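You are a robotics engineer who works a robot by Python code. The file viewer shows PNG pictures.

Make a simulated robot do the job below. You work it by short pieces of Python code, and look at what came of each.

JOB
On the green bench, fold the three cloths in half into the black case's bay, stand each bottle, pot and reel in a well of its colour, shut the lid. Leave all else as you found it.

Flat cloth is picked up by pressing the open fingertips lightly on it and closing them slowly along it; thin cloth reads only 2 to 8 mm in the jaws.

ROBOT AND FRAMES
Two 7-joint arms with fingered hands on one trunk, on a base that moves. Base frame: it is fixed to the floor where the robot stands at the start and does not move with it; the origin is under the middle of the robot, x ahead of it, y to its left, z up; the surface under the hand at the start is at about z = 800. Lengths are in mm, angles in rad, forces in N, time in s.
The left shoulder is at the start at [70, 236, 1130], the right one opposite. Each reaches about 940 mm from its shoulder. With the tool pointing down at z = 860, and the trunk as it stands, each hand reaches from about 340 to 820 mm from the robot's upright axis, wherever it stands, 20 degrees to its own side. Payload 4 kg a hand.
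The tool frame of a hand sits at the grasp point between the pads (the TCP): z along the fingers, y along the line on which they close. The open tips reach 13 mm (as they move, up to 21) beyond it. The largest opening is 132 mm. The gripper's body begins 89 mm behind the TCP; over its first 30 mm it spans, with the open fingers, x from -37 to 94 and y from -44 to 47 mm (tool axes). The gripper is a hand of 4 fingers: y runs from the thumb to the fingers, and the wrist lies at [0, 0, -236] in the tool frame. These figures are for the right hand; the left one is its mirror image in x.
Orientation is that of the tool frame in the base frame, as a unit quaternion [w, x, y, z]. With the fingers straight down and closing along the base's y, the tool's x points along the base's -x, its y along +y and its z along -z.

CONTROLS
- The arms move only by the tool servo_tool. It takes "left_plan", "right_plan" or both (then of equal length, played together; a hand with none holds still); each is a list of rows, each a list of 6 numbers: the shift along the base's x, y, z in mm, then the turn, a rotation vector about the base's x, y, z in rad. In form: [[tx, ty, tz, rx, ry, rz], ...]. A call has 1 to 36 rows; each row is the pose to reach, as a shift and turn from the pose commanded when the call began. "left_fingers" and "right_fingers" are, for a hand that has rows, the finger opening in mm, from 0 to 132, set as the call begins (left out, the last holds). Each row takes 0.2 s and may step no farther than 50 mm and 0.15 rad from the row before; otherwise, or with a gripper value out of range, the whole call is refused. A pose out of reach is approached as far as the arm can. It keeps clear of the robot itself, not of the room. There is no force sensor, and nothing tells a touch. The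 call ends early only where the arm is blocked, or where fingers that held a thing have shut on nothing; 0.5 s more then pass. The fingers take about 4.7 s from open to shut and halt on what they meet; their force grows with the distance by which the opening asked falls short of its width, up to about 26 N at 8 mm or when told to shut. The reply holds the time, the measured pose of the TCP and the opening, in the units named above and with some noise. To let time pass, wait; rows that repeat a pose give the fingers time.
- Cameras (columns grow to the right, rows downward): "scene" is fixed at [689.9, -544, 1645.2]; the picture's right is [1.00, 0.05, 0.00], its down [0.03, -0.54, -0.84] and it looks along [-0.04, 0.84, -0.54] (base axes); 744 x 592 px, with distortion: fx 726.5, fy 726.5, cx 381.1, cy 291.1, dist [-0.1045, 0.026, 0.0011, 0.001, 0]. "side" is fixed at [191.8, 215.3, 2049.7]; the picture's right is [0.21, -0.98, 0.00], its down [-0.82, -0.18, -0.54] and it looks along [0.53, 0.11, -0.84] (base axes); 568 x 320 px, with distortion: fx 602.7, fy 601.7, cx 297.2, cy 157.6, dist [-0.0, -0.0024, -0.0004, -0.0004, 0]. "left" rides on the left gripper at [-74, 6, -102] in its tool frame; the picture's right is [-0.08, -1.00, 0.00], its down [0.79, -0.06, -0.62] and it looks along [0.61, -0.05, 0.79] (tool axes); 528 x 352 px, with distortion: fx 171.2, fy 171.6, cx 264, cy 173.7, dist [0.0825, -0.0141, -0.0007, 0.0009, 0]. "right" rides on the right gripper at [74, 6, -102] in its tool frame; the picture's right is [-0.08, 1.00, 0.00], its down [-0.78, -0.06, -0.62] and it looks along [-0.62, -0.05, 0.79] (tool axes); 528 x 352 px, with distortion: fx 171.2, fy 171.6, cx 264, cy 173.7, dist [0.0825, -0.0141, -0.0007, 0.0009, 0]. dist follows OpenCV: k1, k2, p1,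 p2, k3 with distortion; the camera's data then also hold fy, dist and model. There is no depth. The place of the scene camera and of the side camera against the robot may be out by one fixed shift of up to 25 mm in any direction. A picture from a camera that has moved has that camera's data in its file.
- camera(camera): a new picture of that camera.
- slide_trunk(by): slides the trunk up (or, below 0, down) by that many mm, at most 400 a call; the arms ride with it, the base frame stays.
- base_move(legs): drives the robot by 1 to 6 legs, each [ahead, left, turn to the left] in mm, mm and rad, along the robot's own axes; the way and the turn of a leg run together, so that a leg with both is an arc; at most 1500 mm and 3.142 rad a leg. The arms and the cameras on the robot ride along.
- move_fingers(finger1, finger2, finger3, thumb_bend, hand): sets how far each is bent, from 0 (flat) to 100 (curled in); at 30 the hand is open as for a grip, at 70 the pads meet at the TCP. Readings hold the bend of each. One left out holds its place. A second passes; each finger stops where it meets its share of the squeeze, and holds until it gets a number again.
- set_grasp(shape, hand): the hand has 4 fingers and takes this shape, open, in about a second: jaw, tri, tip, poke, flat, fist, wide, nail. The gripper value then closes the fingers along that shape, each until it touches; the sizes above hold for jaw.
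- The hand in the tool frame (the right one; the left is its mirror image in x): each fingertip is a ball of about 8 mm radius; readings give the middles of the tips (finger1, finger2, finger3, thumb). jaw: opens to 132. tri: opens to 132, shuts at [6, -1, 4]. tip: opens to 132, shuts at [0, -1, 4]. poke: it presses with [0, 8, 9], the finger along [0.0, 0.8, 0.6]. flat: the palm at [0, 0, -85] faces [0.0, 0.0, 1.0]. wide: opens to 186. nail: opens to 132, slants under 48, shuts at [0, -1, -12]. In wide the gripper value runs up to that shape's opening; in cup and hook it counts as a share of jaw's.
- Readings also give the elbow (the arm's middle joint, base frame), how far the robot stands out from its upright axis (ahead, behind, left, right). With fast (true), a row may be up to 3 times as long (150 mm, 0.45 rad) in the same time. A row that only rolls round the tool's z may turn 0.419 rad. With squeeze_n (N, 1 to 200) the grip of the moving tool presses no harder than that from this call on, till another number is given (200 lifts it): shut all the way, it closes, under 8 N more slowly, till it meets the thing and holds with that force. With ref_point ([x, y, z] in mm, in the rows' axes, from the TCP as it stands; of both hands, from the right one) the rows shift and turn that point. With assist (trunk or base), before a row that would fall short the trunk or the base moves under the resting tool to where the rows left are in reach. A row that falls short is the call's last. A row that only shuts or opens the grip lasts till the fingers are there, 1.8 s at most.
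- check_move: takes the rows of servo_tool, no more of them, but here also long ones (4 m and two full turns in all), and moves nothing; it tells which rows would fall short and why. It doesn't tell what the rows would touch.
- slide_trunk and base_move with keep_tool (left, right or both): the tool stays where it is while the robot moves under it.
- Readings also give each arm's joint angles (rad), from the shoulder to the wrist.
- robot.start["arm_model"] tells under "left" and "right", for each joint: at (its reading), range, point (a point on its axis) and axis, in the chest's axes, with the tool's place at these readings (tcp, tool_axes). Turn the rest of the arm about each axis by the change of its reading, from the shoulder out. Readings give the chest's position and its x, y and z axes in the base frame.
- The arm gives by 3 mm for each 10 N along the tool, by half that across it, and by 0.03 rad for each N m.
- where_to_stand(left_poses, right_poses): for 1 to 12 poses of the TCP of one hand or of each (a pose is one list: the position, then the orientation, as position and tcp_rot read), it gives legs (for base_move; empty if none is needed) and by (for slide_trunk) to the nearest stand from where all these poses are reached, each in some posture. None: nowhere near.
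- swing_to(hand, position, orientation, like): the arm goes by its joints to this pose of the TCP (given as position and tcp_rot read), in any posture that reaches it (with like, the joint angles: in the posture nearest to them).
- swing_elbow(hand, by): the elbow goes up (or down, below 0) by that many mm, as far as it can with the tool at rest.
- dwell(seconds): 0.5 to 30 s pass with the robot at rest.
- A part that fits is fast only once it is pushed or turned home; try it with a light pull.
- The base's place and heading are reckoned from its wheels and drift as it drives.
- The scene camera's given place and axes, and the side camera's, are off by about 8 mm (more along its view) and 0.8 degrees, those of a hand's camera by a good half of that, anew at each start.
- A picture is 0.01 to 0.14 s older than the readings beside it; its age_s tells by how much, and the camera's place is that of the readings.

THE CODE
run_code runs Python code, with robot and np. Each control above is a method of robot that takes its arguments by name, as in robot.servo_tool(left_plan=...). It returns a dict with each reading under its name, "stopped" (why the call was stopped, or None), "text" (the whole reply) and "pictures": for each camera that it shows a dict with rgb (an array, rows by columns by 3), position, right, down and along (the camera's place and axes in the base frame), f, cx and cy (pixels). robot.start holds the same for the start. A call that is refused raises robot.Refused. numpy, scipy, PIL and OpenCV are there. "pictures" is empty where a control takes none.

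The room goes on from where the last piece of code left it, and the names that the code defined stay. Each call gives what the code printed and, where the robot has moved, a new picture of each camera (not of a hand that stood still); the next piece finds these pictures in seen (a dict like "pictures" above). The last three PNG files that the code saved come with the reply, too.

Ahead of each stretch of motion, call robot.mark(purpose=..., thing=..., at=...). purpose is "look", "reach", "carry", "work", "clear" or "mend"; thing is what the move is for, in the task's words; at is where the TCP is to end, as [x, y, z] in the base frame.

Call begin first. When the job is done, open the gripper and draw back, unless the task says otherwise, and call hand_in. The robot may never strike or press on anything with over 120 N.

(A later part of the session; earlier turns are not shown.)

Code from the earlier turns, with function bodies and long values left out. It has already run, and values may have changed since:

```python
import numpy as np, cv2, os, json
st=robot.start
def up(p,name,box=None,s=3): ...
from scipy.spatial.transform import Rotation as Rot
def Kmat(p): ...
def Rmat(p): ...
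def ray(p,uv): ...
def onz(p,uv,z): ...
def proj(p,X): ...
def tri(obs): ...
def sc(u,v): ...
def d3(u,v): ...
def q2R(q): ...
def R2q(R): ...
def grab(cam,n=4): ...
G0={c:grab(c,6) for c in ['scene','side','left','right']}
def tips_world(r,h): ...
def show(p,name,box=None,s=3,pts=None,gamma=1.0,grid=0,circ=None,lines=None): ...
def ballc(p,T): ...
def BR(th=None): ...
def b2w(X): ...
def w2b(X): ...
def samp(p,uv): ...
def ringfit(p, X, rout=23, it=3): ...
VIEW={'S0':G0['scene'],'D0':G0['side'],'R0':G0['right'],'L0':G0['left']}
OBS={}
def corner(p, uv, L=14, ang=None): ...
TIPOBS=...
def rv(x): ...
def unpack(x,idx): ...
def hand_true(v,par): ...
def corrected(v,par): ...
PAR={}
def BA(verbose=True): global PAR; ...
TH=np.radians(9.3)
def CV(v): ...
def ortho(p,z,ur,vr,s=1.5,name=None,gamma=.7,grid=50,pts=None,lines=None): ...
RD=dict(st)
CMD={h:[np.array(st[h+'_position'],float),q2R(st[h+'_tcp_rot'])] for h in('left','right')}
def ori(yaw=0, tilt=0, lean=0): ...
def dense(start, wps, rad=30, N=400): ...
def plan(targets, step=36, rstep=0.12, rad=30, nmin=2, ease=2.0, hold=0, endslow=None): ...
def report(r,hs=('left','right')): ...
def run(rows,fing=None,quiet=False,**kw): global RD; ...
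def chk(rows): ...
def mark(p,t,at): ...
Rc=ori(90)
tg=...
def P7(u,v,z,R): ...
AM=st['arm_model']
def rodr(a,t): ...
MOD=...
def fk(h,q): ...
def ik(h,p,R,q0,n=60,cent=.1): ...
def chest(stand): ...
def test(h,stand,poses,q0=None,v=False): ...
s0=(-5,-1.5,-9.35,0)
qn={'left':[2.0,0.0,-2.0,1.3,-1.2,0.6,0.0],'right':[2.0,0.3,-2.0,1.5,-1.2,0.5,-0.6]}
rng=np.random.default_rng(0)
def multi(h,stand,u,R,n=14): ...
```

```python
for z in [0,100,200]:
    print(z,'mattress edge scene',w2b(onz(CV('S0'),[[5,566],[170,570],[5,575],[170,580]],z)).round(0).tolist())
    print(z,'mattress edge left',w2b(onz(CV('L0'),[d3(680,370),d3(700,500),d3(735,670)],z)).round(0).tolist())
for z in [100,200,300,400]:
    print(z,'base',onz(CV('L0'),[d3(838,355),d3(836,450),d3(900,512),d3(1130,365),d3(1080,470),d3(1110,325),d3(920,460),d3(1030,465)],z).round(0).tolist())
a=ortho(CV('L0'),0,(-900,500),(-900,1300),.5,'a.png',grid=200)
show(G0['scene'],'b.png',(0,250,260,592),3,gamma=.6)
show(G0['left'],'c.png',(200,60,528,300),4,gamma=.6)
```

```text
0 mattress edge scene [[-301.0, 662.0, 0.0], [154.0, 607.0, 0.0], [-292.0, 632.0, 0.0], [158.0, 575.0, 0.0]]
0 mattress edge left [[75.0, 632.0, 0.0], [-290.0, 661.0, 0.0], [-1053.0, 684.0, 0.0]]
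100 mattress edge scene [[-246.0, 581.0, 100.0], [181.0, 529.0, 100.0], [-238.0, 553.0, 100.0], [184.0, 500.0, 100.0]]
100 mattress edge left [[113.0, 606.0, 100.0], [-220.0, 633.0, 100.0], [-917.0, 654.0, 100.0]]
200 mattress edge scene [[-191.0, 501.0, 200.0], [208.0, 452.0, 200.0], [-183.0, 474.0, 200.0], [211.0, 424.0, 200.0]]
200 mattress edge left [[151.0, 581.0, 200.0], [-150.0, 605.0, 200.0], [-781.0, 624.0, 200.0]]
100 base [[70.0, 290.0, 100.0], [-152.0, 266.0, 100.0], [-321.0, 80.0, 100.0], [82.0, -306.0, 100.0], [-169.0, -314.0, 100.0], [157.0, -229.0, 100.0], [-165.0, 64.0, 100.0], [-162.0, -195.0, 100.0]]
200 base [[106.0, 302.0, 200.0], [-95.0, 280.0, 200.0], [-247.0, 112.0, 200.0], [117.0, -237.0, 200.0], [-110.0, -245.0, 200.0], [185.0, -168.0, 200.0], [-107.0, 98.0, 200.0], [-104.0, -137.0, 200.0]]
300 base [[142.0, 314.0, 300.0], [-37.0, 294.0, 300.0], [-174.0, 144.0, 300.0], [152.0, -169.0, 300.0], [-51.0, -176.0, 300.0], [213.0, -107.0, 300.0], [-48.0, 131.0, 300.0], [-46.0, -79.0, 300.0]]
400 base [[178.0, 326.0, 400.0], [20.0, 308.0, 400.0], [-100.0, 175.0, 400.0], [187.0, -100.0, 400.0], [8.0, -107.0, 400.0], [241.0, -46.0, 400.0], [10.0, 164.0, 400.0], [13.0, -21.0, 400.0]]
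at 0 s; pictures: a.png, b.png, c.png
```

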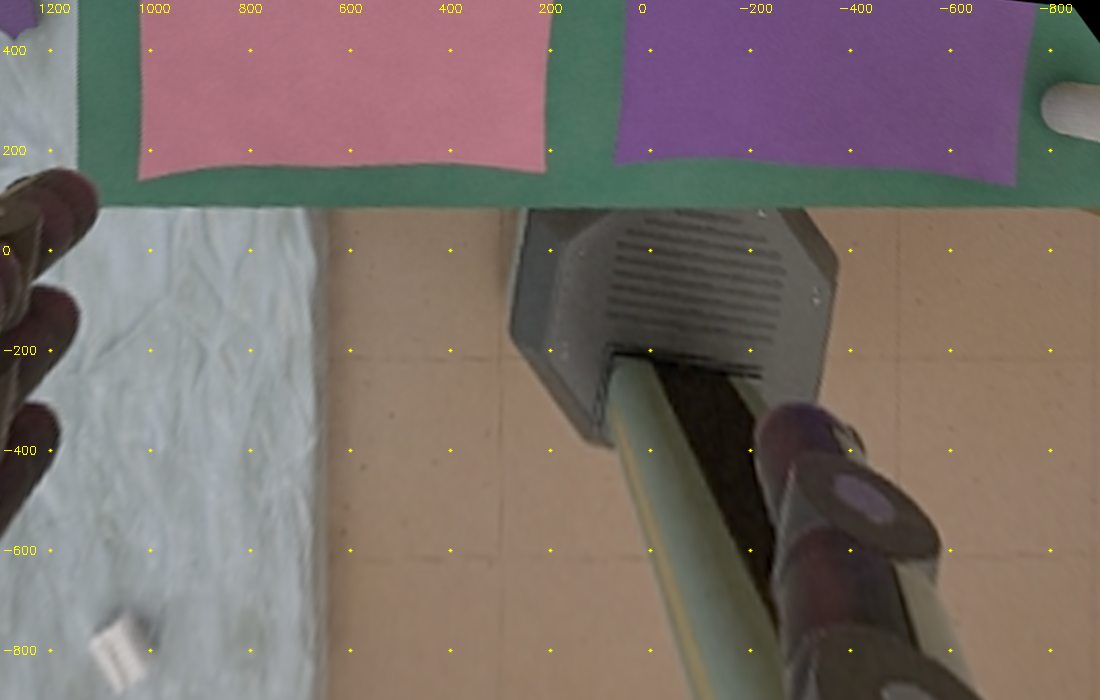

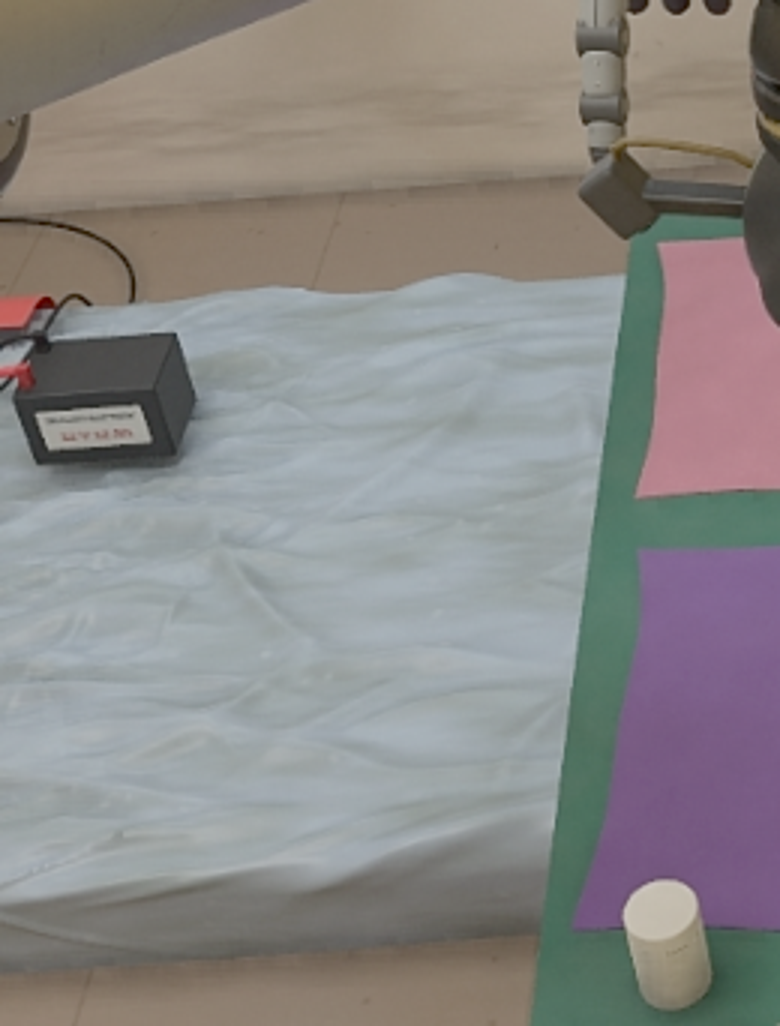

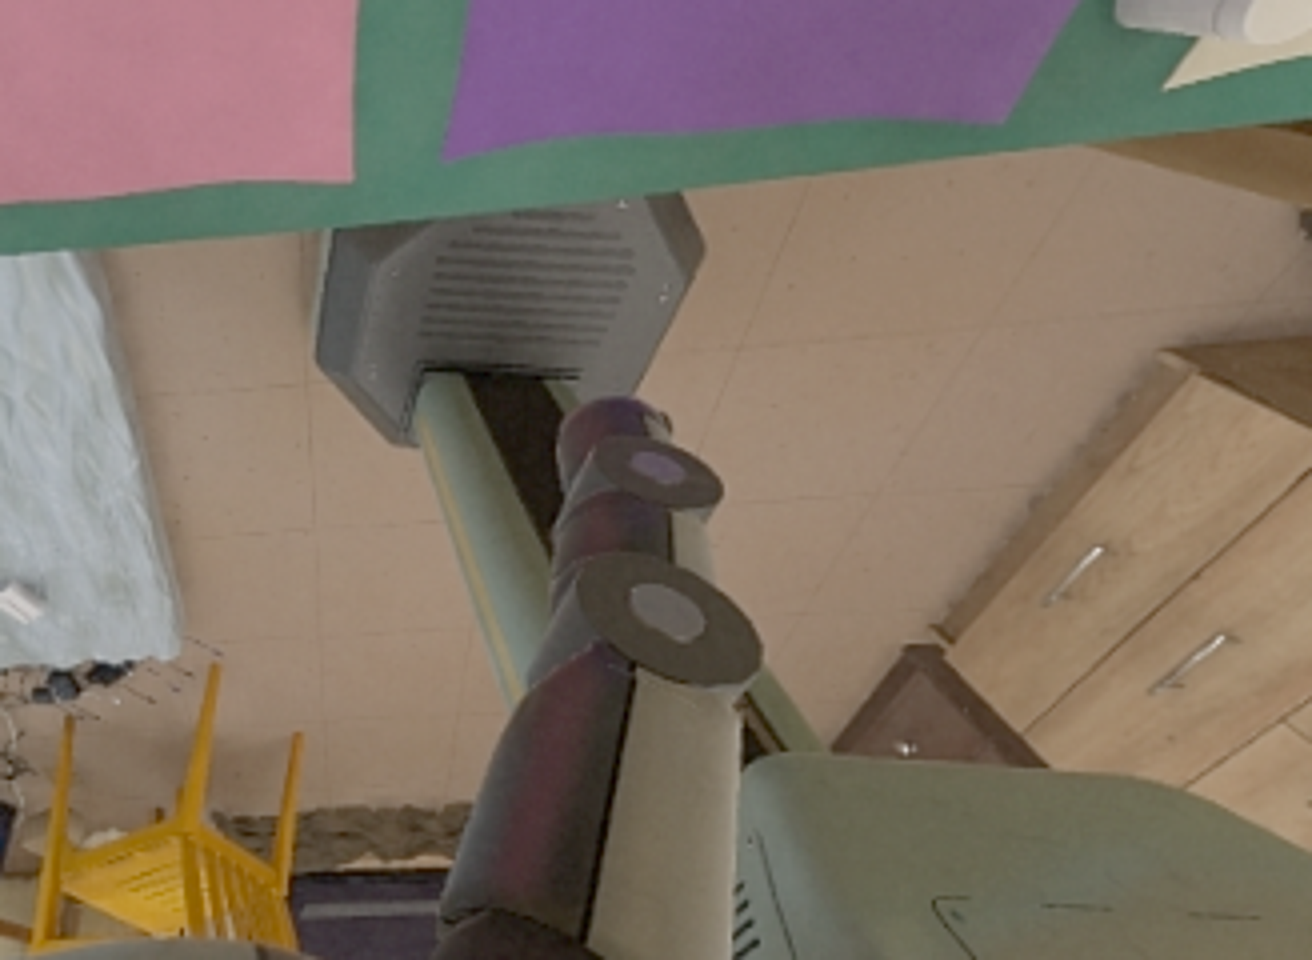

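```python
import itertools,time
def posesA(sg):
    d=80*sg
    return [([529,122+d,900],Rc),([529,122+d,815],Rc),([529,122+d,980],Rc),([529,421+d,980],Rc),([529,421+d,815],Rc),([700,418+d,990],ori(90,15)),([845,418+d,950],ori(90,25)),([800,418+d,870],ori(90,30)),([730,418+d,825],ori(90,35))]
t0=time.time(); out=[]
for u0,v0,hd,tr in itertools.product([60,110,160],[200,250],[0,10,20],[0,100]):
    s=(u0,v0,hd,tr); a=test('left',s,posesA(1),q0=qn['left']); b=test('right',s,posesA(-1),q0=qn['right']); out.append((round(min(a,b),2),s,round(a,2),round(b,2)))
for o in sorted(out,reverse=True)[:36]: print(o)
print(time.time()-t0)
```

```text
(np.float64(0.13), (110, 200, 10, 100), np.float64(0.18), np.float64(0.13))
(np.float64(0.11), (110, 250, 0, 100), np.float64(0.14), np.float64(0.11))
(np.float64(0.08), (110, 200, 10, 0), np.float64(0.13), np.float64(0.08))
(np.float64(0.07), (160, 250, 0, 100), np.float64(0.07), np.float64(0.08))
(np.float64(0.07), (110, 250, 0, 0), np.float64(0.08), np.float64(0.07))
(np.float64(0.07), (60, 250, 10, 100), np.float64(0.18), np.float64(0.07))
(np.float64(0.06), (110, 250, 10, 100), np.float64(0.2), np.float64(0.06))
(np.float64(0.05), (160, 250, 0, 0), np.float64(0.05), np.float64(0.07))
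(np.float64(0.04), (60, 200, 10, 100), np.float64(0.2), np.float64(0.04))
(np.float64(0.03), (160, 200, 0, 100), np.float64(0.03), np.float64(0.06))
(np.float64(0.02), (60, 250, 10, 0), np.float64(0.19), np.float64(0.02))
(np.float64(0.0), (160, 200, 0, 0), np.float64(0.0), np.float64(0.03))
(np.float64(0.0), (110, 250, 10, 0), np.float64(0.19), np.float64(0.0))
(np.float64(0.0), (110, 200, 20, 100), np.float64(0.14), np.float64(0.0))
(np.float64(0.0), (110, 200, 20, 0), np.float64(0.16), np.float64(0.0))
(np.float64(-0.01), (110, 250, 20, 100), np.float64(0.01), np.float64(-0.01))
(np.float64(-0.04), (160, 200, 10, 100), np.float64(0.16), np.float64(-0.04))
(np.float64(-0.04), (160, 200, 10, 0), np.float64(0.1), np.float64(-0.04))
(np.float64(-0.04), (110, 250, 20, 0), np.float64(0.03), np.float64(-0.04))
(np.float64(-0.04), (60, 250, 20, 100), np.float64(-0.04), np.float64(0.0))
(np.float64(-0.06), (60, 250, 20, 0), np.float64(-0.06), np.float64(0.0))
(np.float64(-0.06), (60, 200, 20, 0), np.float64(-0.06), np.float64(0.0))
(np.float64(-0.07), (160, 250, 10, 100), np.float64(0.21), np.float64(-0.07))
(np.float64(-0.07), (160, 250, 10, 0), np.float64(0.17), np.float64(-0.07))
(np.float64(-0.07), (60, 250, 0, 100), np.float64(0.16), np.float64(-0.07))
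(np.float64(-0.07), (60, 250, 0, 0), np.float64(0.1), np.float64(-0.07))
(np.float64(-0.07), (60, 200, 20, 100), np.float64(-0.07), np.float64(0.01))
(np.float64(-0.15), (60, 200, 10, 0), np.float64(0.16), np.float64(-0.15))
(np.float64(-0.19), (160, 200, 20, 100), np.float64(0.17), np.float64(-0.19))
(np.float64(-0.19), (160, 200, 20, 0), np.float64(0.19), np.float64(-0.19))
(np.float64(-0.2), (160, 250, 20, 100), np.float64(0.04), np.float64(-0.2))
(np.float64(-0.2), (160, 250, 20, 0), np.float64(0.05), np.float64(-0.2))
(np.float64(-0.2), (60, 200, 0, 100), np.float64(0.1), np.float64(-0.2))
(np.float64(-0.2), (60, 200, 0, 0), np.float64(0.04), np.float64(-0.2))
(np.float64(-0.42), (110, 200, 0, 100), np.float64(0.07), np.float64(-0.42))
(np.float64(-0.64), (110, 200, 0, 0), np.float64(0.0), np.float64(-0.64))
5.789281606674194
at 0 s; pictures: none, as the robot has not moved
```

```python
out=[]
for u0,v0,hd,tr in itertools.product([90,120],[200,240],[2,6,10],[100,180]):
    s=(u0,v0,hd,tr); a=test('left',s,posesA(1),q0=qn['left']); b=test('right',s,posesA(-1),q0=qn['right']); out.append((round(float(min(a,b)),2),s,round(float(a),2),round(float(b),2)))
for o in sorted(out,reverse=True)[:8]: print(o)
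s=sorted(out,reverse=True)[0][1]
test('left',s,posesA(1),q0=qn['left'],v=True); test('right',s,posesA(-1),q0=qn['right'],v=True)
for h in('left','right'):
    t,R,P,A=fk(h,RD[h+'_joint angles']); print(h,(P-t)@R)
```

```text
(0.17, (120, 240, 2, 180), 0.19, 0.17)
(0.16, (90, 200, 10, 180), 0.23, 0.16)
(0.15, (90, 240, 6, 180), 0.23, 0.15)
(0.14, (120, 240, 6, 180), 0.22, 0.14)
(0.14, (120, 240, 2, 100), 0.14, 0.16)
(0.14, (120, 200, 10, 180), 0.22, 0.14)
(0.14, (120, 200, 6, 180), 0.19, 0.14)
(0.14, (120, 200, 6, 100), 0.14, 0.15)
left [529, 202, 900] q [1.66, -0.01, -1.99, 1.76, -1.14, 0.02, 0.15] err 0 margin 0.33 j5 elbow [ 534.   458.7 1331.2]
left [529, 202, 815] q [1.41, -0.01, -1.98, 1.59, -1.17, -0.17, -0.01] err 0 margin 0.30 j5 elbow [ 527.9  459.3 1242.9]
left [529, 202, 980] q [1.86, 0.01, -1.93, 1.86, -1.15, 0.18, 0.23] err 0 margin 0.32 j5 elbow [ 523.3  465.7 1400.6]
left [529, 501, 980] q [1.9, 0.9, -2.05, 2.22, -1.28, 0.03, -0.33] err 0 margin 0.19 j5 elbow [ 407.3  742.7 1374.5]
left [529, 501, 815] q [1.34, 0.86, -1.91, 1.95, -1.14, -0.31, -0.56] err 0 margin 0.32 j5 elbow [ 418.5  732.6 1246.1]
left [700, 498, 990] q [1.74, 0.78, -1.86, 1.8, -1.23, -0.14, -0.6] err 0 margin 0.24 j5 elbow [ 444.5  712.  1348. ]
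left [845, 498, 950] q [1.52, 0.59, -1.73, 1.28, -1.03, -0.25, -0.95] err 0 margin 0.44 j5 elbow [ 486.4  657.2 1290.6]
left [800, 498, 870] q [1.25, 0.71, -1.61, 1.47, -0.85, -0.52, -1.04] err 0 margin 0.62 j5 elbow [ 448.3  693.3 1222.9]
left [730, 498, 825] q [1.01, 0.86, -1.54, 1.72, -0.6, -0.74, -1.18] err 0 margin 0.80 j4 elbow [ 390.7  731.  1180.2]
right [529, 42, 900] q [1.64, 0.81, -2.01, 2.17, -1.22, -0.18, -0.22] err 0 margin 0.24 j5 elbow [ 470.2 -214.5 1313.6]
right [529, 42, 815] q [1.34, 0.8, -1.91, 1.99, -1.17, -0.35, -0.39] err 0 margin 0.30 j5 elbow [ 464.5 -210.  1239. ]
right [529, 42, 980] q [1.87, 0.83, -2.0, 2.27, -1.29, 0.02, -0.14] err 0 margin 0.18 j5 elbow [ 458.2 -220.  1371.8]
right [529, 341, 980] q [1.86, -0.07, -1.93, 1.76, -1.14, 0.22, 0.29] err 0 margin 0.32 j5 elbow [ 533.5   75.9 1399.4]
right [529, 341, 815] q [1.41, -0.1, -1.98, 1.49, -1.17, -0.13, 0.06] err 0 margin 0.30 j5 elbow [ 537.    83.4 1242.3]
right [700, 338, 990] q [1.78, -0.08, -1.94, 1.36, -1.21, 0.03, -0.08] err 0 margin 0.25 j5 elbow [ 538.9   79.1 1373. ]
right [845, 338, 950] q [1.52, -0.23, -1.83, 0.65, -1.12, -0.19, -0.63] err 0 margin 0.17 j2 elbow [ 529.3  130.3 1286.3]
right [800, 338, 870] q [1.29, -0.09, -1.66, 0.94, -1.05, -0.63, -0.64] err 0 margin 0.32 j2 elbow [ 530.1   82.  1213. ]
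right [730, 338, 825] q [1.08, 0.02, -1.59, 1.23, -0.99, -0.99, -0.63] err 0 margin 0.42 j2 elbow [ 509.7   44.6 1147.6]
left [[ 303.2 -251.1  -81. ]
 [ 303.2 -177.9  -80.2]
 [ 310.3 -107.3 -156.7]
 [ 295.7   55.  -339.8]
 [  35.6  -42.6 -291.8]
 [   0.    -0.1 -236.3]
 [   0.1   -0.1 -181.3]]
right [[ 481.  -222.   -42.9]
 [ 480.9 -295.3  -42.4]
 [ 413.4 -270.7 -117.9]
 [ 245.8 -189.  -277. ]
 [  65.    27.2 -271. ]
 [  -0.    -0.  -236.4]
 [  -0.     0.  -181.4]]
at 0 s; pictures: none, as the robot has not moved
```

```python
c,Rz=chest(s0); q0=np.array(RD['left_joint angles'])
for uu in ([530,-102,960],[520,-60,1000]):
    q1,e,mg,P=ik('left',Rz.T@(b2w(uu)-c),Rz.T@Rc,qn['left'],60); print(q1.round(2).tolist(),e)
    for t in np.linspace(0,1,9):
        p,R,P,A=fk('left',q0+(q1-q0)*t); print(w2b(Rz@p+c).round(),'z axis',w2b(Rz@R[:,2]).round(2).tolist(),'elbow',w2b(Rz@P[3]+c).round())
# could rows alone bring the left hand there?
for zz in (950,1049):
    chk(plan({'left':[(b2w([530,100,1049]),Rc),(b2w([530,-102,zz]),Rc)],'right':[(b2w([540,-200,1000]),Rc),(b2w([530,-262,zz]),Rc)]}))
```

```text
[2.19, 0.03, -2.05, 1.47, -1.18, 0.67, 0.0] 3.4535295606268073e-13
[ 436.  348. 1054.] z axis [0.0, 0.01, -1.0] elbow [ 151.  446. 1393.]
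[ 448.  367. 1026.] z axis [0.09, -0.32, -0.94] elbow [ 125.  522. 1306.]
[474. 333. 984.] z axis [0.1, -0.59, -0.8] elbow [ 145.  560. 1206.]
[505. 250. 954.] z axis [0.02, -0.76, -0.65] elbow [ 208.  555. 1125.]
[522. 138. 947.] z axis [-0.15, -0.82, -0.56] elbow [ 295.  512. 1088.]
[515.  25. 952.] z axis [-0.32, -0.74, -0.59] elbow [ 378.  439. 1103.]
[496. -59. 952.] z axis [-0.39, -0.56, -0.73] elbow [ 431.  349. 1162.]
[ 493. -100.  946.] z axis [-0.29, -0.3, -0.91] elbow [ 436.  252. 1244.]
[ 530. -102.  960.] z axis [-0.0, -0.0, -1.0] elbow [ 392.  158. 1322.]
[2.3, 0.15, -2.06, 1.59, -1.2, 0.72, -0.01] 1.9747864028780476e-13
[ 436.  348. 1054.] z axis [0.0, 0.01, -1.0] elbow [ 151.  446. 1393.]
[ 444.  365. 1029.] z axis [0.09, -0.31, -0.95] elbow [ 121.  521. 1309.]
[466. 332. 994.] z axis [0.11, -0.58, -0.81] elbow [ 137.  559. 1213.]
[494. 253. 971.] z axis [0.02, -0.75, -0.66] elbow [ 197.  558. 1136.]
[509. 147. 971.] z axis [-0.14, -0.81, -0.57] elbow [ 282.  522. 1102.]
[503.  44. 981.] z axis [-0.3, -0.74, -0.6] elbow [ 364.  458. 1121.]
[486. -32. 985.] z axis [-0.37, -0.56, -0.75] elbow [ 415.  376. 1184.]
[485. -66. 983.] z axis [-0.27, -0.3, -0.92] elbow [ 421.  287. 1270.]
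[ 520.  -60. 1000.] z axis [0.0, 0.0, -1.0] elbow [ 376.  200. 1352.]
23 left hand would fall short: row 16, 17, 18, 19, 20, 21, 22, 23 (row 16: joint 2, 5 at its end (1 is at the shoulder); short by 31.0 mm and 0.087 rad; the last pose is in reach with the trunk moved by 250.0 mm; with assist the robot looks for a place from which the rows are in reach)
left fingertips at the last pose, as now bent (base frame): [[462.0, -5.0, 946.0], [465.0, -28.0, 946.0], [469.0, -51.0, 946.0], [613.0, -4.0, 947.0]]
right fingertips at the last pose, as now bent (base frame): [[495.0, -209.0, 946.0], [491.0, -186.0, 946.0], [487.0, -163.0, 946.0], [638.0, -162.0, 947.0]]
22 left hand would fall short: row 15, 16, 17, 18, 19, 20, 21, 22 (row 15: joint 2, 5 at its end (1 is at the shoulder); short by 9.0 mm and 0.052 rad; no clear posture reaches the last pose from here; it does with the base 100.0 mm ahead and 0.0 to the left and the trunk moved by 150.0; with assist the robot looks for a place from which the rows are in reach)
left fingertips at the last pose, as now bent (base frame): [[462.0, -5.0, 1045.0], [465.0, -28.0, 1045.0], [469.0, -51.0, 1045.0], [613.0, -4.0, 1046.0]]
right fingertips at the last pose, as now bent (base frame): [[495.0, -209.0, 1045.0], [491.0, -186.0, 1045.0], [487.0, -163.0, 1045.0], [638.0, -162.0, 1046.0]]
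at 0 s; pictures: scene, side
```

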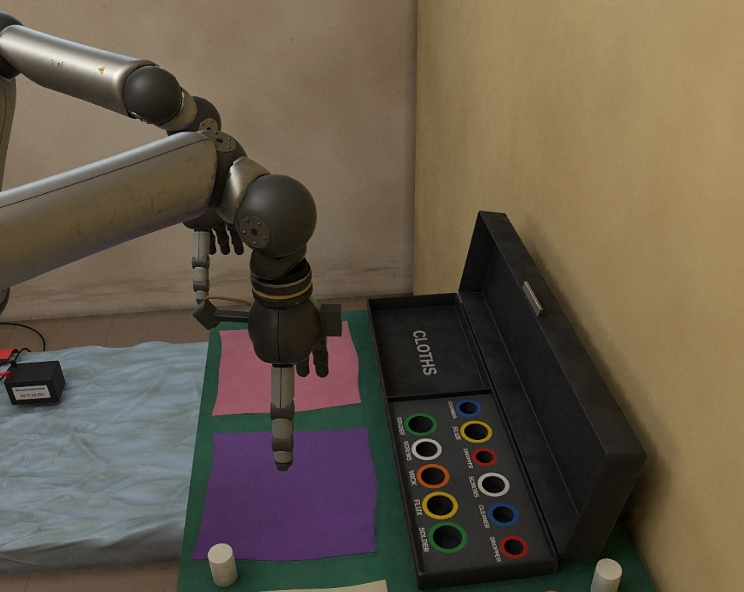

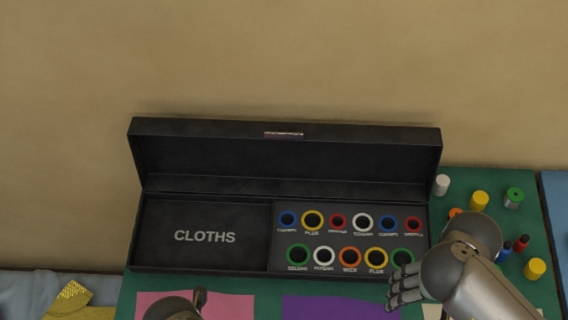

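```python
STAND=0
def snap(h,name,n=4):
    p=grab(h,n); p['stand']=STAND
    # tool pose that belongs to this picture, from the told camera pose
    p0=G0[h]; R0=Rmat(p0); Rt0=q2R(st[h+'_tcp_rot']); M=R0@Rt0; off=Rt0.T@(p0['position']-np.array(st[h+'_position']))
    p['Rt']=Rmat(p).T@M; p['tcp']=p['position']-p['Rt']@off; p['tips']=np.array(RD[h+'_fingertips']); VIEW[name]=p; return p
mark('reach','tan cloth',b2w([530,-262,930]))
run(plan({'right':[(b2w([530,-262,930]),Rc)]}),{'right':56})
ql=ik('left',Rz.T@(b2w([528,-95,965])-c),Rz.T@Rc,qn['left'],60)[0]
mark('reach','tan cloth',b2w([528,-95,965]))
r=robot.swing_to(hand='left',position=b2w([528,-95,965]).tolist(),orientation=[float(x) for x in R2q(Rc)],like=ql.tolist()); RD=r
CMD['left']=[b2w([528,-95,965]),Rc]; print(r['text']); report(r)
snap('left','L1'); snap('right','R1')
show(VIEW['L1'],'a.png',s=2.5,gamma=.7); show(VIEW['R1'],'b.png',s=2.5,gamma=.7)
```

```text
t 4.5 rows 17
right uvz [ 528.5 -263.9  930.3] err [-1.5 -1.9  0.3] rot [ 4.6  3.9 -3.8] w 55.7 bend [53.0, 53.0, 53.0, 53.0]
time: 11.2
left_position: [536.1, -8.3, 965.1]
left_tcp_rot: [0.001, 0.762, -0.647, -0.001]
left_gripper_width: 131.8
left_shape: jaw
left_bend: [30.0, 30.0, 30.0, 30.0]
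left_fingertips: [[-22.5, 74.6, 4.6], [-0.2, 73.2, 5.4], [23.7, 74.0, 5.4], [0.2, -75.8, 4.2]]
left_joint angles: [2.187, 0.072, -2.002, 1.496, -1.241, 0.641, -0.012]
left_elbow: [361.9, 231.9, 1321.0]
right_position: [564.2, -176.1, 930.5]
right_tcp_rot: [0.0, 0.761, -0.649, -0.003]
right_gripper_width: 55.7
right_shape: jaw
right_bend: [53.0, 53.0, 53.0, 53.0]
right_fingertips: [[23.8, 35.7, 5.0], [-0.2, 36.4, 4.7], [-22.8, 35.7, 5.1], [-0.3, -37.2, 3.0]]
right_joint angles: [2.22, 0.438, -2.22, 1.663, -1.176, 0.548, -0.588]
right_elbow: [340.1, -359.8, 1310.9]
trunk travel left (down, up): [-609.0, 331.0]
robot x, y, heading: [-4.7, -2.3, -0.001]
stands out: [640.0, 290.0, 310.0, 440.0]
chest position: [4.6, -0.6, 1129.5]
chest axes: [[1.0, 0.0, -0.0039], [0.0, 1.0, 0.0006], [0.0039, -0.0006, 1.0]]
left uvz [527.7 -94.8 965.1] err [-0.3  0.2  0.1] rot [0.2 2.8 0.6] w 131.8 bend [30.0, 30.0, 30.0, 30.0]
right uvz [ 528.3 -265.   930.5] err [-1.7 -3.   0.5] rot [ 4.6  3.9 -3.8] w 55.7 bend [53.0, 53.0, 53.0, 53.0]
at 11 s; pictures: scene, right, left, side, a.png, b.png
```

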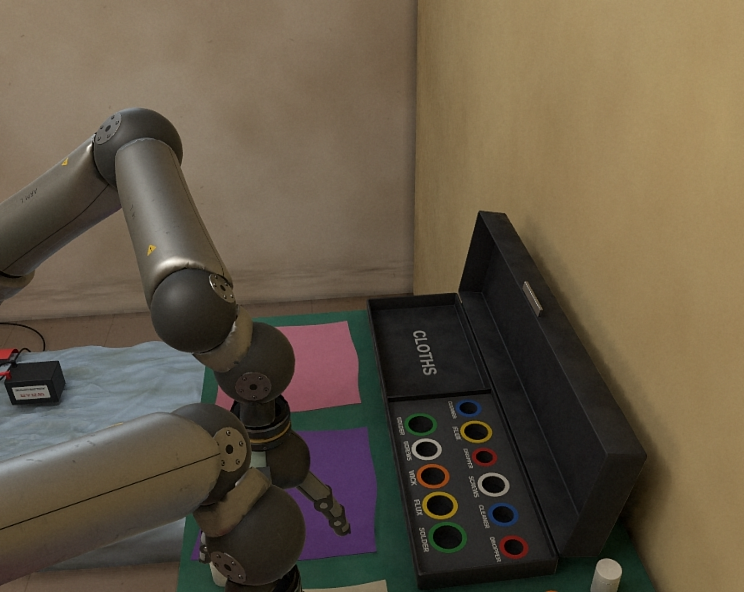

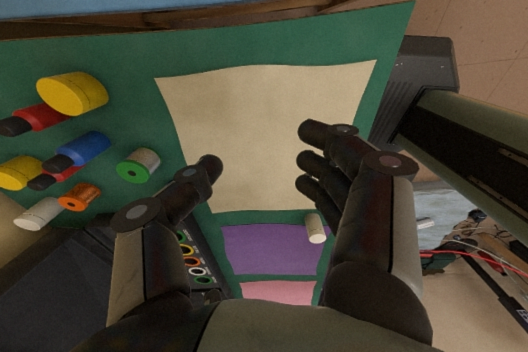

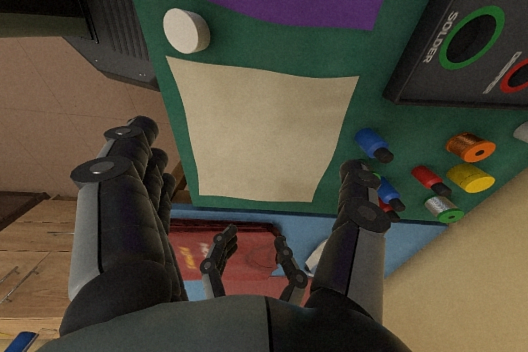

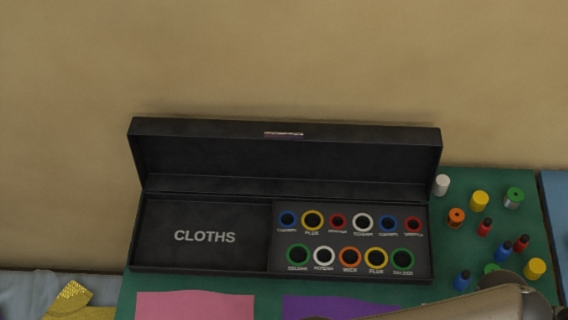

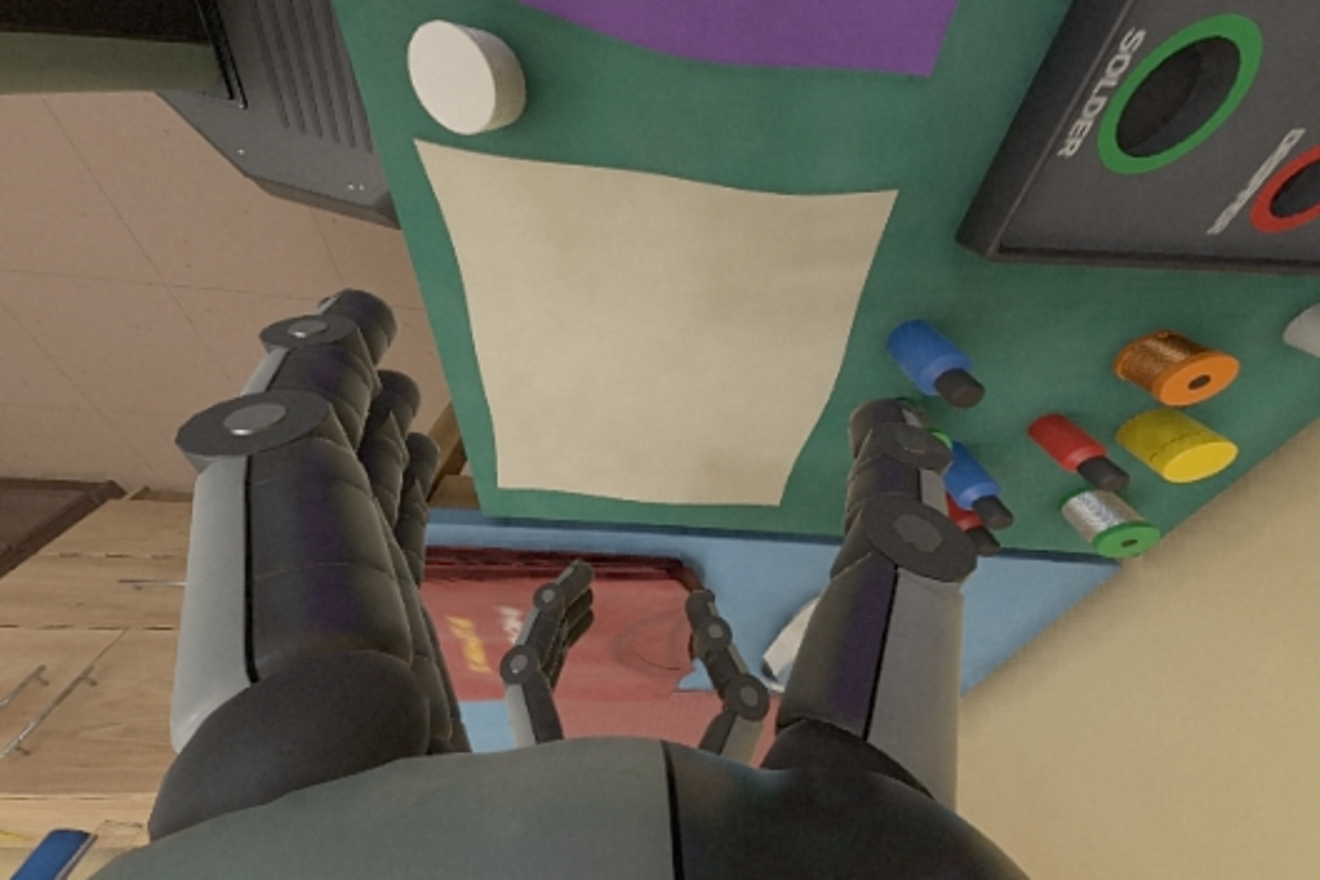

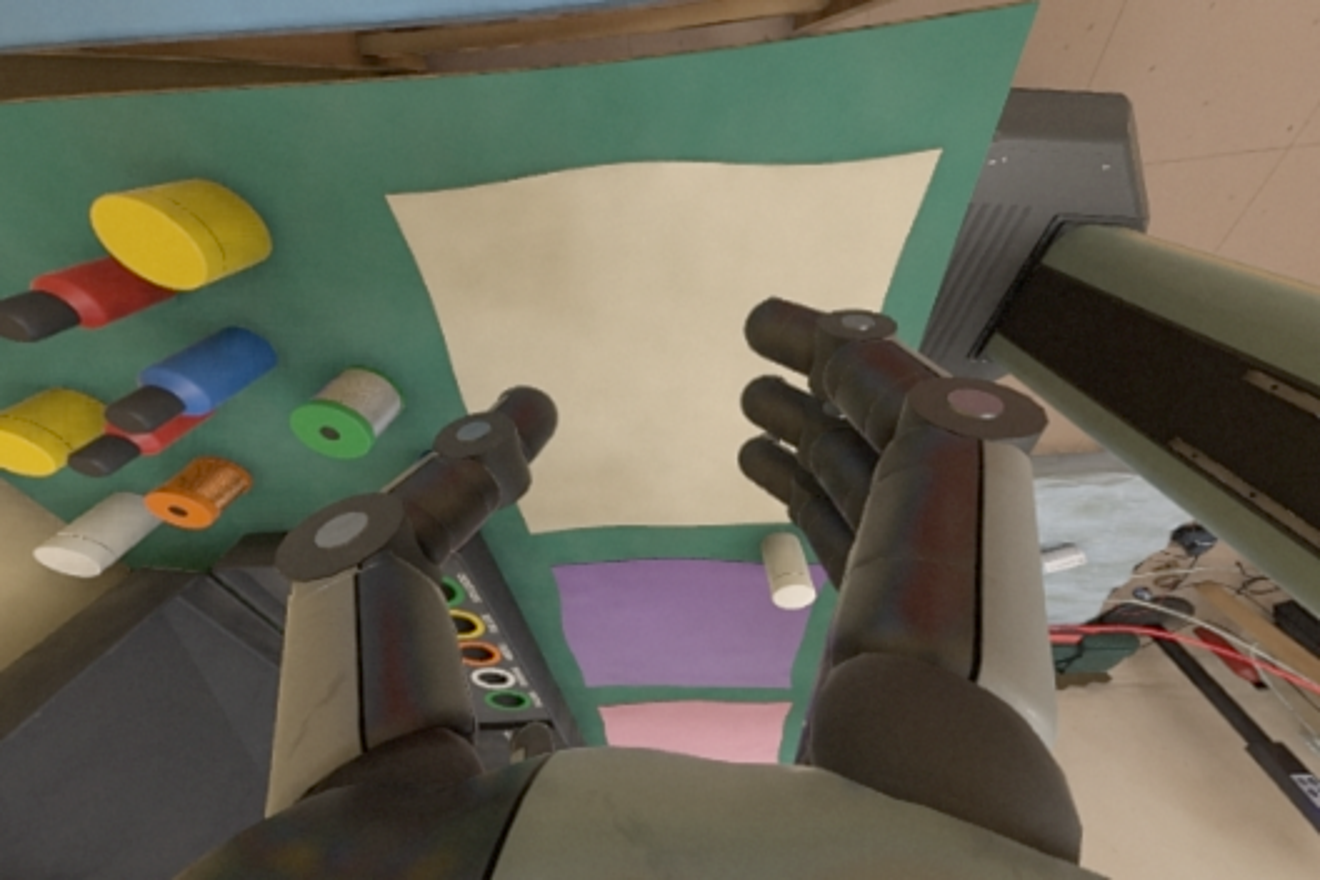

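```python
def d25(u,v): return np.array([(u+.5)/2.5-.5,(v+.5)/2.5-.5])
D1=grab('side',8); VIEW['D1']=D1
new={'L1':{'tan_near_L':(414,139),'tan_far_L':(898,190),'tan_far_R':(779,505),'tan_near_R':(498,487),'pur_far_R':(931,76)},
'R1':{'tan_far_R':(386,195),'tan_near_R':(942,149),'tan_far_L':(529,533),'pur_far_R':(553,566),'pur_far_L':(585,686),'pur_near_L':(789,688),'pink_far_R':(598,707),'pink_near_R':(791,702)}}
for v,d in new.items():
    for k,uv in d.items():
        uv=d25(*uv)
        try: cc=corner(VIEW[v],uv,12 if k.startswith('tan') else 7)
        except Exception as e: cc=uv+9
        print(v,k,uv,cc); OBS[k][v]=cc if np.linalg.norm(cc-uv)<1.5 else uv
def addring(v,k,minq=.6,rtol=1.5):
    p=CV(v); X=PAR['X_'+k]; f=ringfit(p,X,RRAD[k],4)
    if f and f[3]>minq and abs(f[1]-RRAD[k])<rtol: OBS[k][v]=f[0]; return f
    return None
RRAD={'blueA':21.5,'yelB':25.5,'redA':19.5,'whB':23.5,'blueB':21.5,'redB':19.5,'grA':26.5,'whA':23.5,'or':24.5,'yelA':25.5,'grB':26.5}
print(addring('L1','grB'),addring('D1','grB'))
OBS['grB'].pop('D0',None)
# fingertip balls in the hands' own cameras
def tipfit(p,uv0,r0,a0,a1):
    a=np.radians(np.linspace(a0,a1,30)); c=np.array(uv0,float)
    for it in range(3):
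        rs=np.arange(r0*.5,r0*1.6,.1); g=samp(p,c+np.stack([np.cos(a)[:,None]*rs,np.sin(a)[:,None]*rs],-1)).sum(-1)
        g=cv2.GaussianBlur(g,(9,1),0); j=np.argmax(np.diff(g,axis=1),1); E=c+np.c_[np.cos(a),np.sin(a)]*(rs[j]+.05)[:,None]
        dirs=ray(p,E); n=np.linalg.lstsq(dirs,np.ones(len(dirs)),rcond=None)[0]; ang=np.arccos(1/np.linalg.norm(n)); n/=np.linalg.norm(n)
        c=proj(p,p['position']+100*n)
    return c,ang,n
p=VIEW['R1']; Tt=p['tcp']+p['tips']@p['Rt'].T
for i,(uv,r_,a0,a1) in enumerate([((775,328),12,100,280),((768,403),10.5,100,280),((763,460),9.5,100,270),((527,413),11,-120,50)]):
    cc,ang,n=tipfit(p,d25(*uv),r_,a0,a1); dd=np.linalg.norm(Tt[i]-p['position']); print(i,cc,proj(p,Tt[i]),proj(CV('R1'),Tt[i]),'radius',dd*np.sin(ang))
    TIPOBS.append(('R1','R1',p['tips'][i],cc,1.2))
TIPOBS[:]=[t for t in TIPOBS if not(t[0]=='S0' and t[2][1]==-76)]
BA()
for k in OBS:
    if k[:3] in('tan','pur','pin'): print(k,w2b(PAR['X_'+k]))
ortho(CV('L1'),PAR['z_cloth'][0],(360,700),(-350,0),3,'a.png'); ortho(CV('R1'),PAR['z_cloth'][0],(360,700),(-350,0),3,'b.png');
```

```text
L1 tan_near_L [165.3  55.3] [164.9  55.2]
L1 tan_far_L [358.9  75.7] [358.9  75.5]
L1 tan_far_R [311.3 201.7] [311.2 201.6]
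L1 tan_near_R [198.9 194.5] [198.6 194.9]
L1 pur_far_R [372.1  30.1] [371.5  30.1]
R1 tan_far_R [154.1  77.7] [153.5  77.8]
R1 tan_near_R [376.5  59.3] [376.5  58.8]
R1 tan_far_L [211.3 212.9] [211.9 213.2]
R1 pur_far_R [220.9 226.1] [220.  226.6]
R1 pur_far_L [233.7 274.1] [234.  274.4]
R1 pur_near_L [315.3 274.9] [315.6 274.8]
R1 pink_far_R [238.9 282.5] [238.5 282.8]
R1 pink_near_R [316.1 280.5] [317.1 280.4]
(array([469.9,  39.9]), np.float64(26.439603173736778), np.float64(19.998478002155863), np.float64(1.0)) (array([401.9, 258.4]), np.float64(26.244021669702708), np.float64(19.253744250770335), np.float64(1.0))
0 [309.5 131.1] [316.3 130. ] [310.1 128.3] radius 7.818554918735079
1 [306.7 160.3] [313.5 161. ] [307.9 159.1] radius 7.903569524011079
2 [305.3 183.5] [309.7 183.7] [304.6 181.7] radius 8.390970728334654
3 [209.4 166.9] [214.9 168.5] [210.4 166.3] radius 9.563034528799287
S0 rms 0.23 []
D0 rms 0.30 []
R0 rms 0.27 []
L1 rms 0.13 []
D1 rms 0.04 []
R1 rms 0.25 []
L0 rms 0.13 []
shift [ -6.3   0.  -20.6] +- [5.3 5.1 5.9]
cam_scene [ 0.8  1.4 -5.4  6.6 12.  -6.5] +- [4.7 4.6 5.  2.2 3.3 3.3]
cam_side [-2.4 -1.4  1.1  1.6  5.  -3.3] +- [4.8 4.7 4.9 3.6 3.7 3.1]
cam_left [-3.8 -2.6 -1.4  6.   0.8  2.5] +- [1.8 1.9 1.6 4.  4.  3.7]
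arm_left [-0.8 -2.1  0.7 -6.8  0.4 -0.9] +- [1.7 2.  1.7 3.7 2.7 2.8]
cam_right [ 0.9  4.  -2.2  0.4  0.1 -1.5] +- [0.8 0.7 1.  2.9 2.7 3.4]
arm_right [ 0.9  2.1 -0.2  1.  -1.6 -0.2] +- [1.7 1.9 1.7 2.4 2.5 2.7]
pose_R0 [-0.6  1.   0.5  1.  -0.1  1.4] +- [1.  1.2 1.  2.7 2.7 2.3]
pose_L0 [ 0.1 -0.8  0.5 -3.5 -0.8 -0.9] +- [1.1 1.3 1.1 3.4 3.  2.6]
pose_L1 [-0.4  0.1 -0.2 -1.5  1.2 -0.1] +- [1.1 1.1 1.1 3.  2.9 2.6]
pose_R1 [ 0.9 -0.2 -0.6  0.  -1.5 -1.5] +- [1.1 1.1 1.  2.6 2.9 2.3]
z_foam [820.2] +- [2.3]
z_cloth [798.] +- [2.3]
z_rim [831.1] +- [2.9]
pink_far_R [656.2 297.2 798.3]
pink_far_L [652.3 546.6 797.7]
pur_far_L [660.3 238.2 797.7]
pur_far_R [646.9 -12.2 798.7]
tan_far_L [653.3 -56.5 797.6]
tan_far_R [ 653.2 -307.3  798.1]
pink_near_L [397.8 547.4 798. ]
pink_near_R [401.7 296.6 798. ]
pur_near_L [407.2 254.4 797.9]
pur_near_R [393.9   4.  798.3]
tan_near_L [399.9 -53.5 797.6]
tan_near_R [ 399.2 -304.7  797.9]
at 11 s; pictures: a.png, b.png
```

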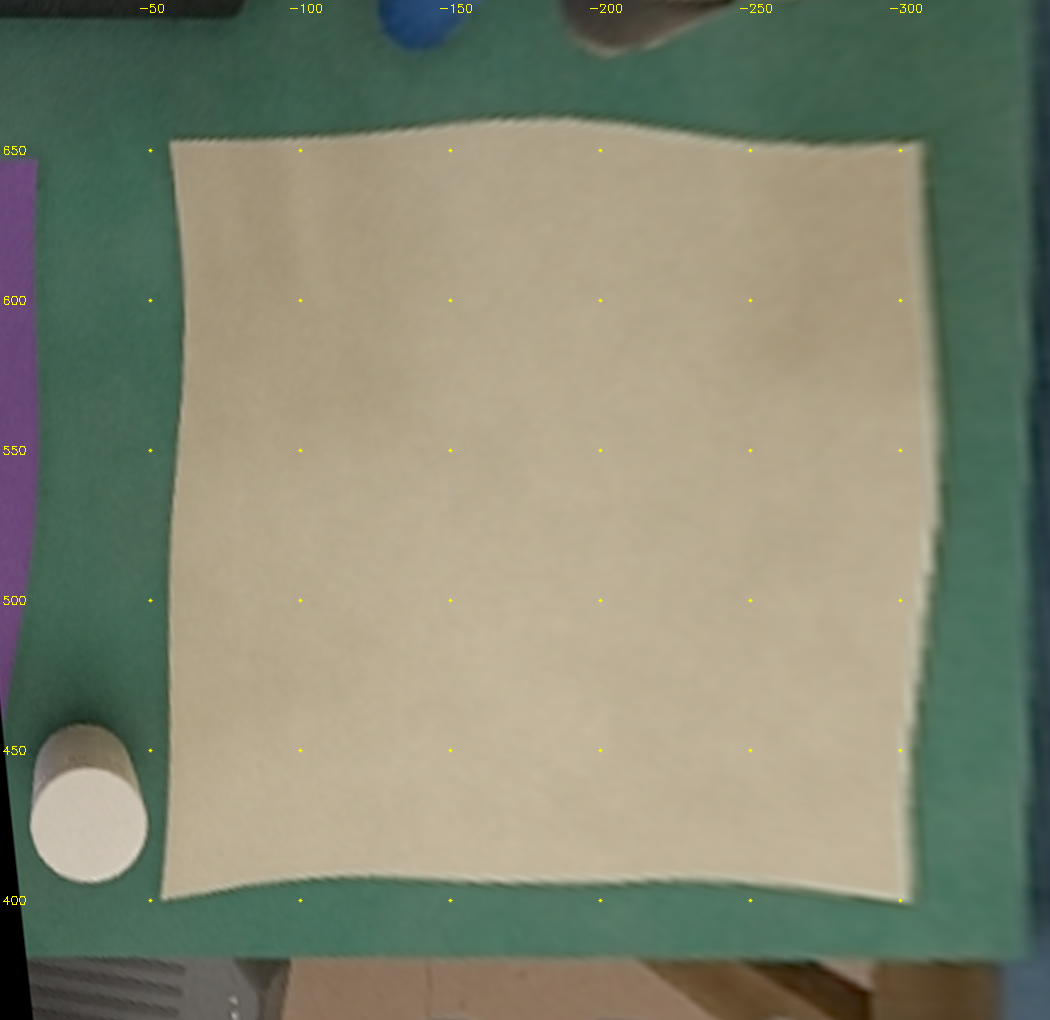

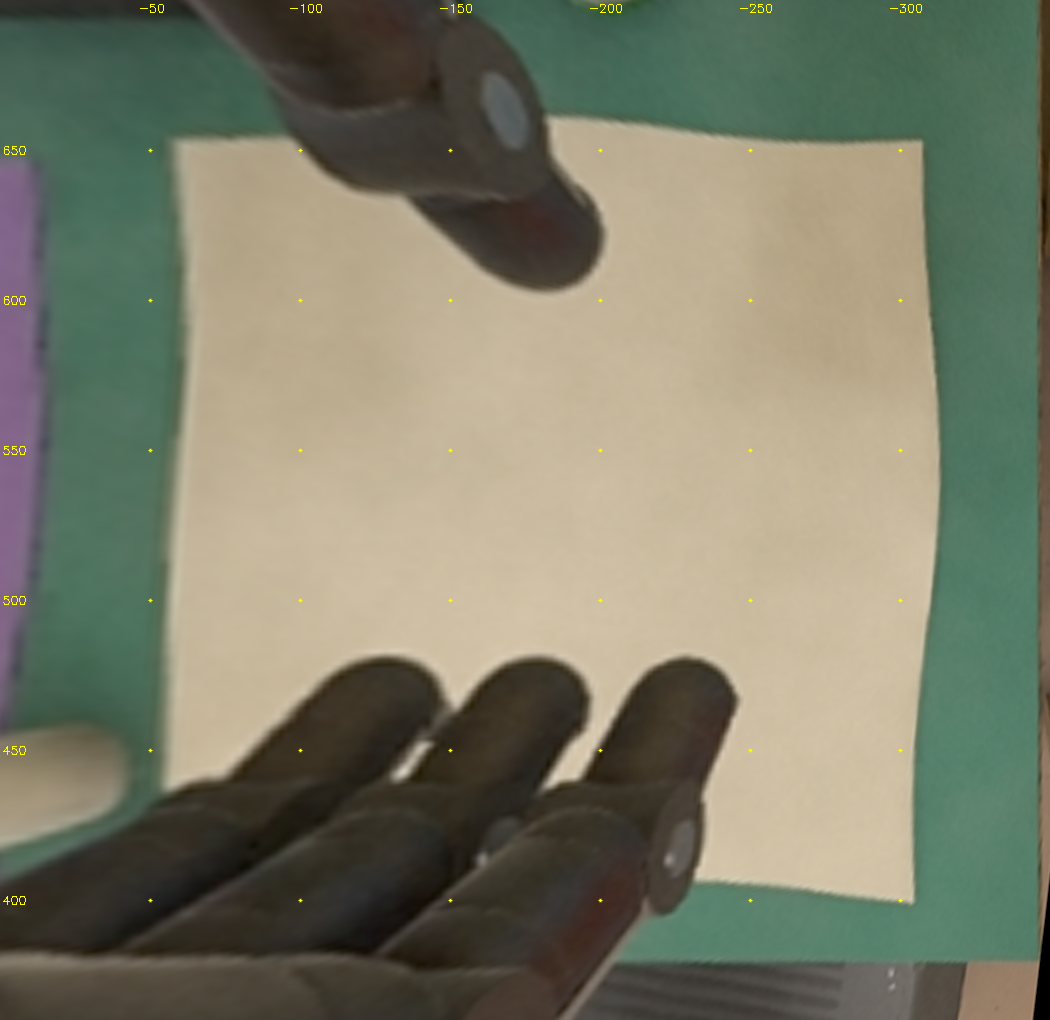

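```python
def sync(hs=('left','right')):
    for h in hs: CMD[h]=[np.array(RD[h+'_position'],float),q2R(RD[h+'_tcp_rot'])]
sync()
Lp=[531,-101,810.5]; Rp=[526.5,-263,811.5]
mark('reach','tan cloth',b2w(Rp))
rows=plan({'left':[(b2w(Lp)+[0,0,50],Rc),(b2w(Lp),Rc)],'right':[(b2w(Rp)+[0,0,50],Rc),(b2w(Rp),Rc)]},step=15,ease=2,endslow=6)
r=run(rows,{'left':56}); print(r['left_fingertips'],r['right_fingertips'])
snap('left','L2'); snap('right','R2')
show(VIEW['L2'],'a.png',s=2.5,gamma=.7); show(VIEW['R2'],'b.png',s=2.5,gamma=.7)
```

```text
t 14.4 rows 15
left uvz [ 530.8 -101.1  813.9] err [-0.2 -0.1  3.4] rot [ 0.  0. -1.] w 55.9 bend [53.0, 53.0, 53.0, 53.0]
right uvz [ 526.3 -262.5  814.3] err [-0.2  0.5  2.8] rot [-3.  -2.6  4.7] w 55.7 bend [53.0, 53.0, 53.0, 53.0]
[[-22.9, 36.4, 4.6], [0.3, 36.8, 4.7], [22.7, 35.7, 5.4], [-0.3, -38.8, 4.1]] [[23.8, 35.7, 5.0], [-0.2, 36.4, 4.7], [-22.8, 35.7, 5.1], [-0.3, -37.2, 3.0]]
at 14 s; pictures: scene, right, left, side, a.png, b.png
```

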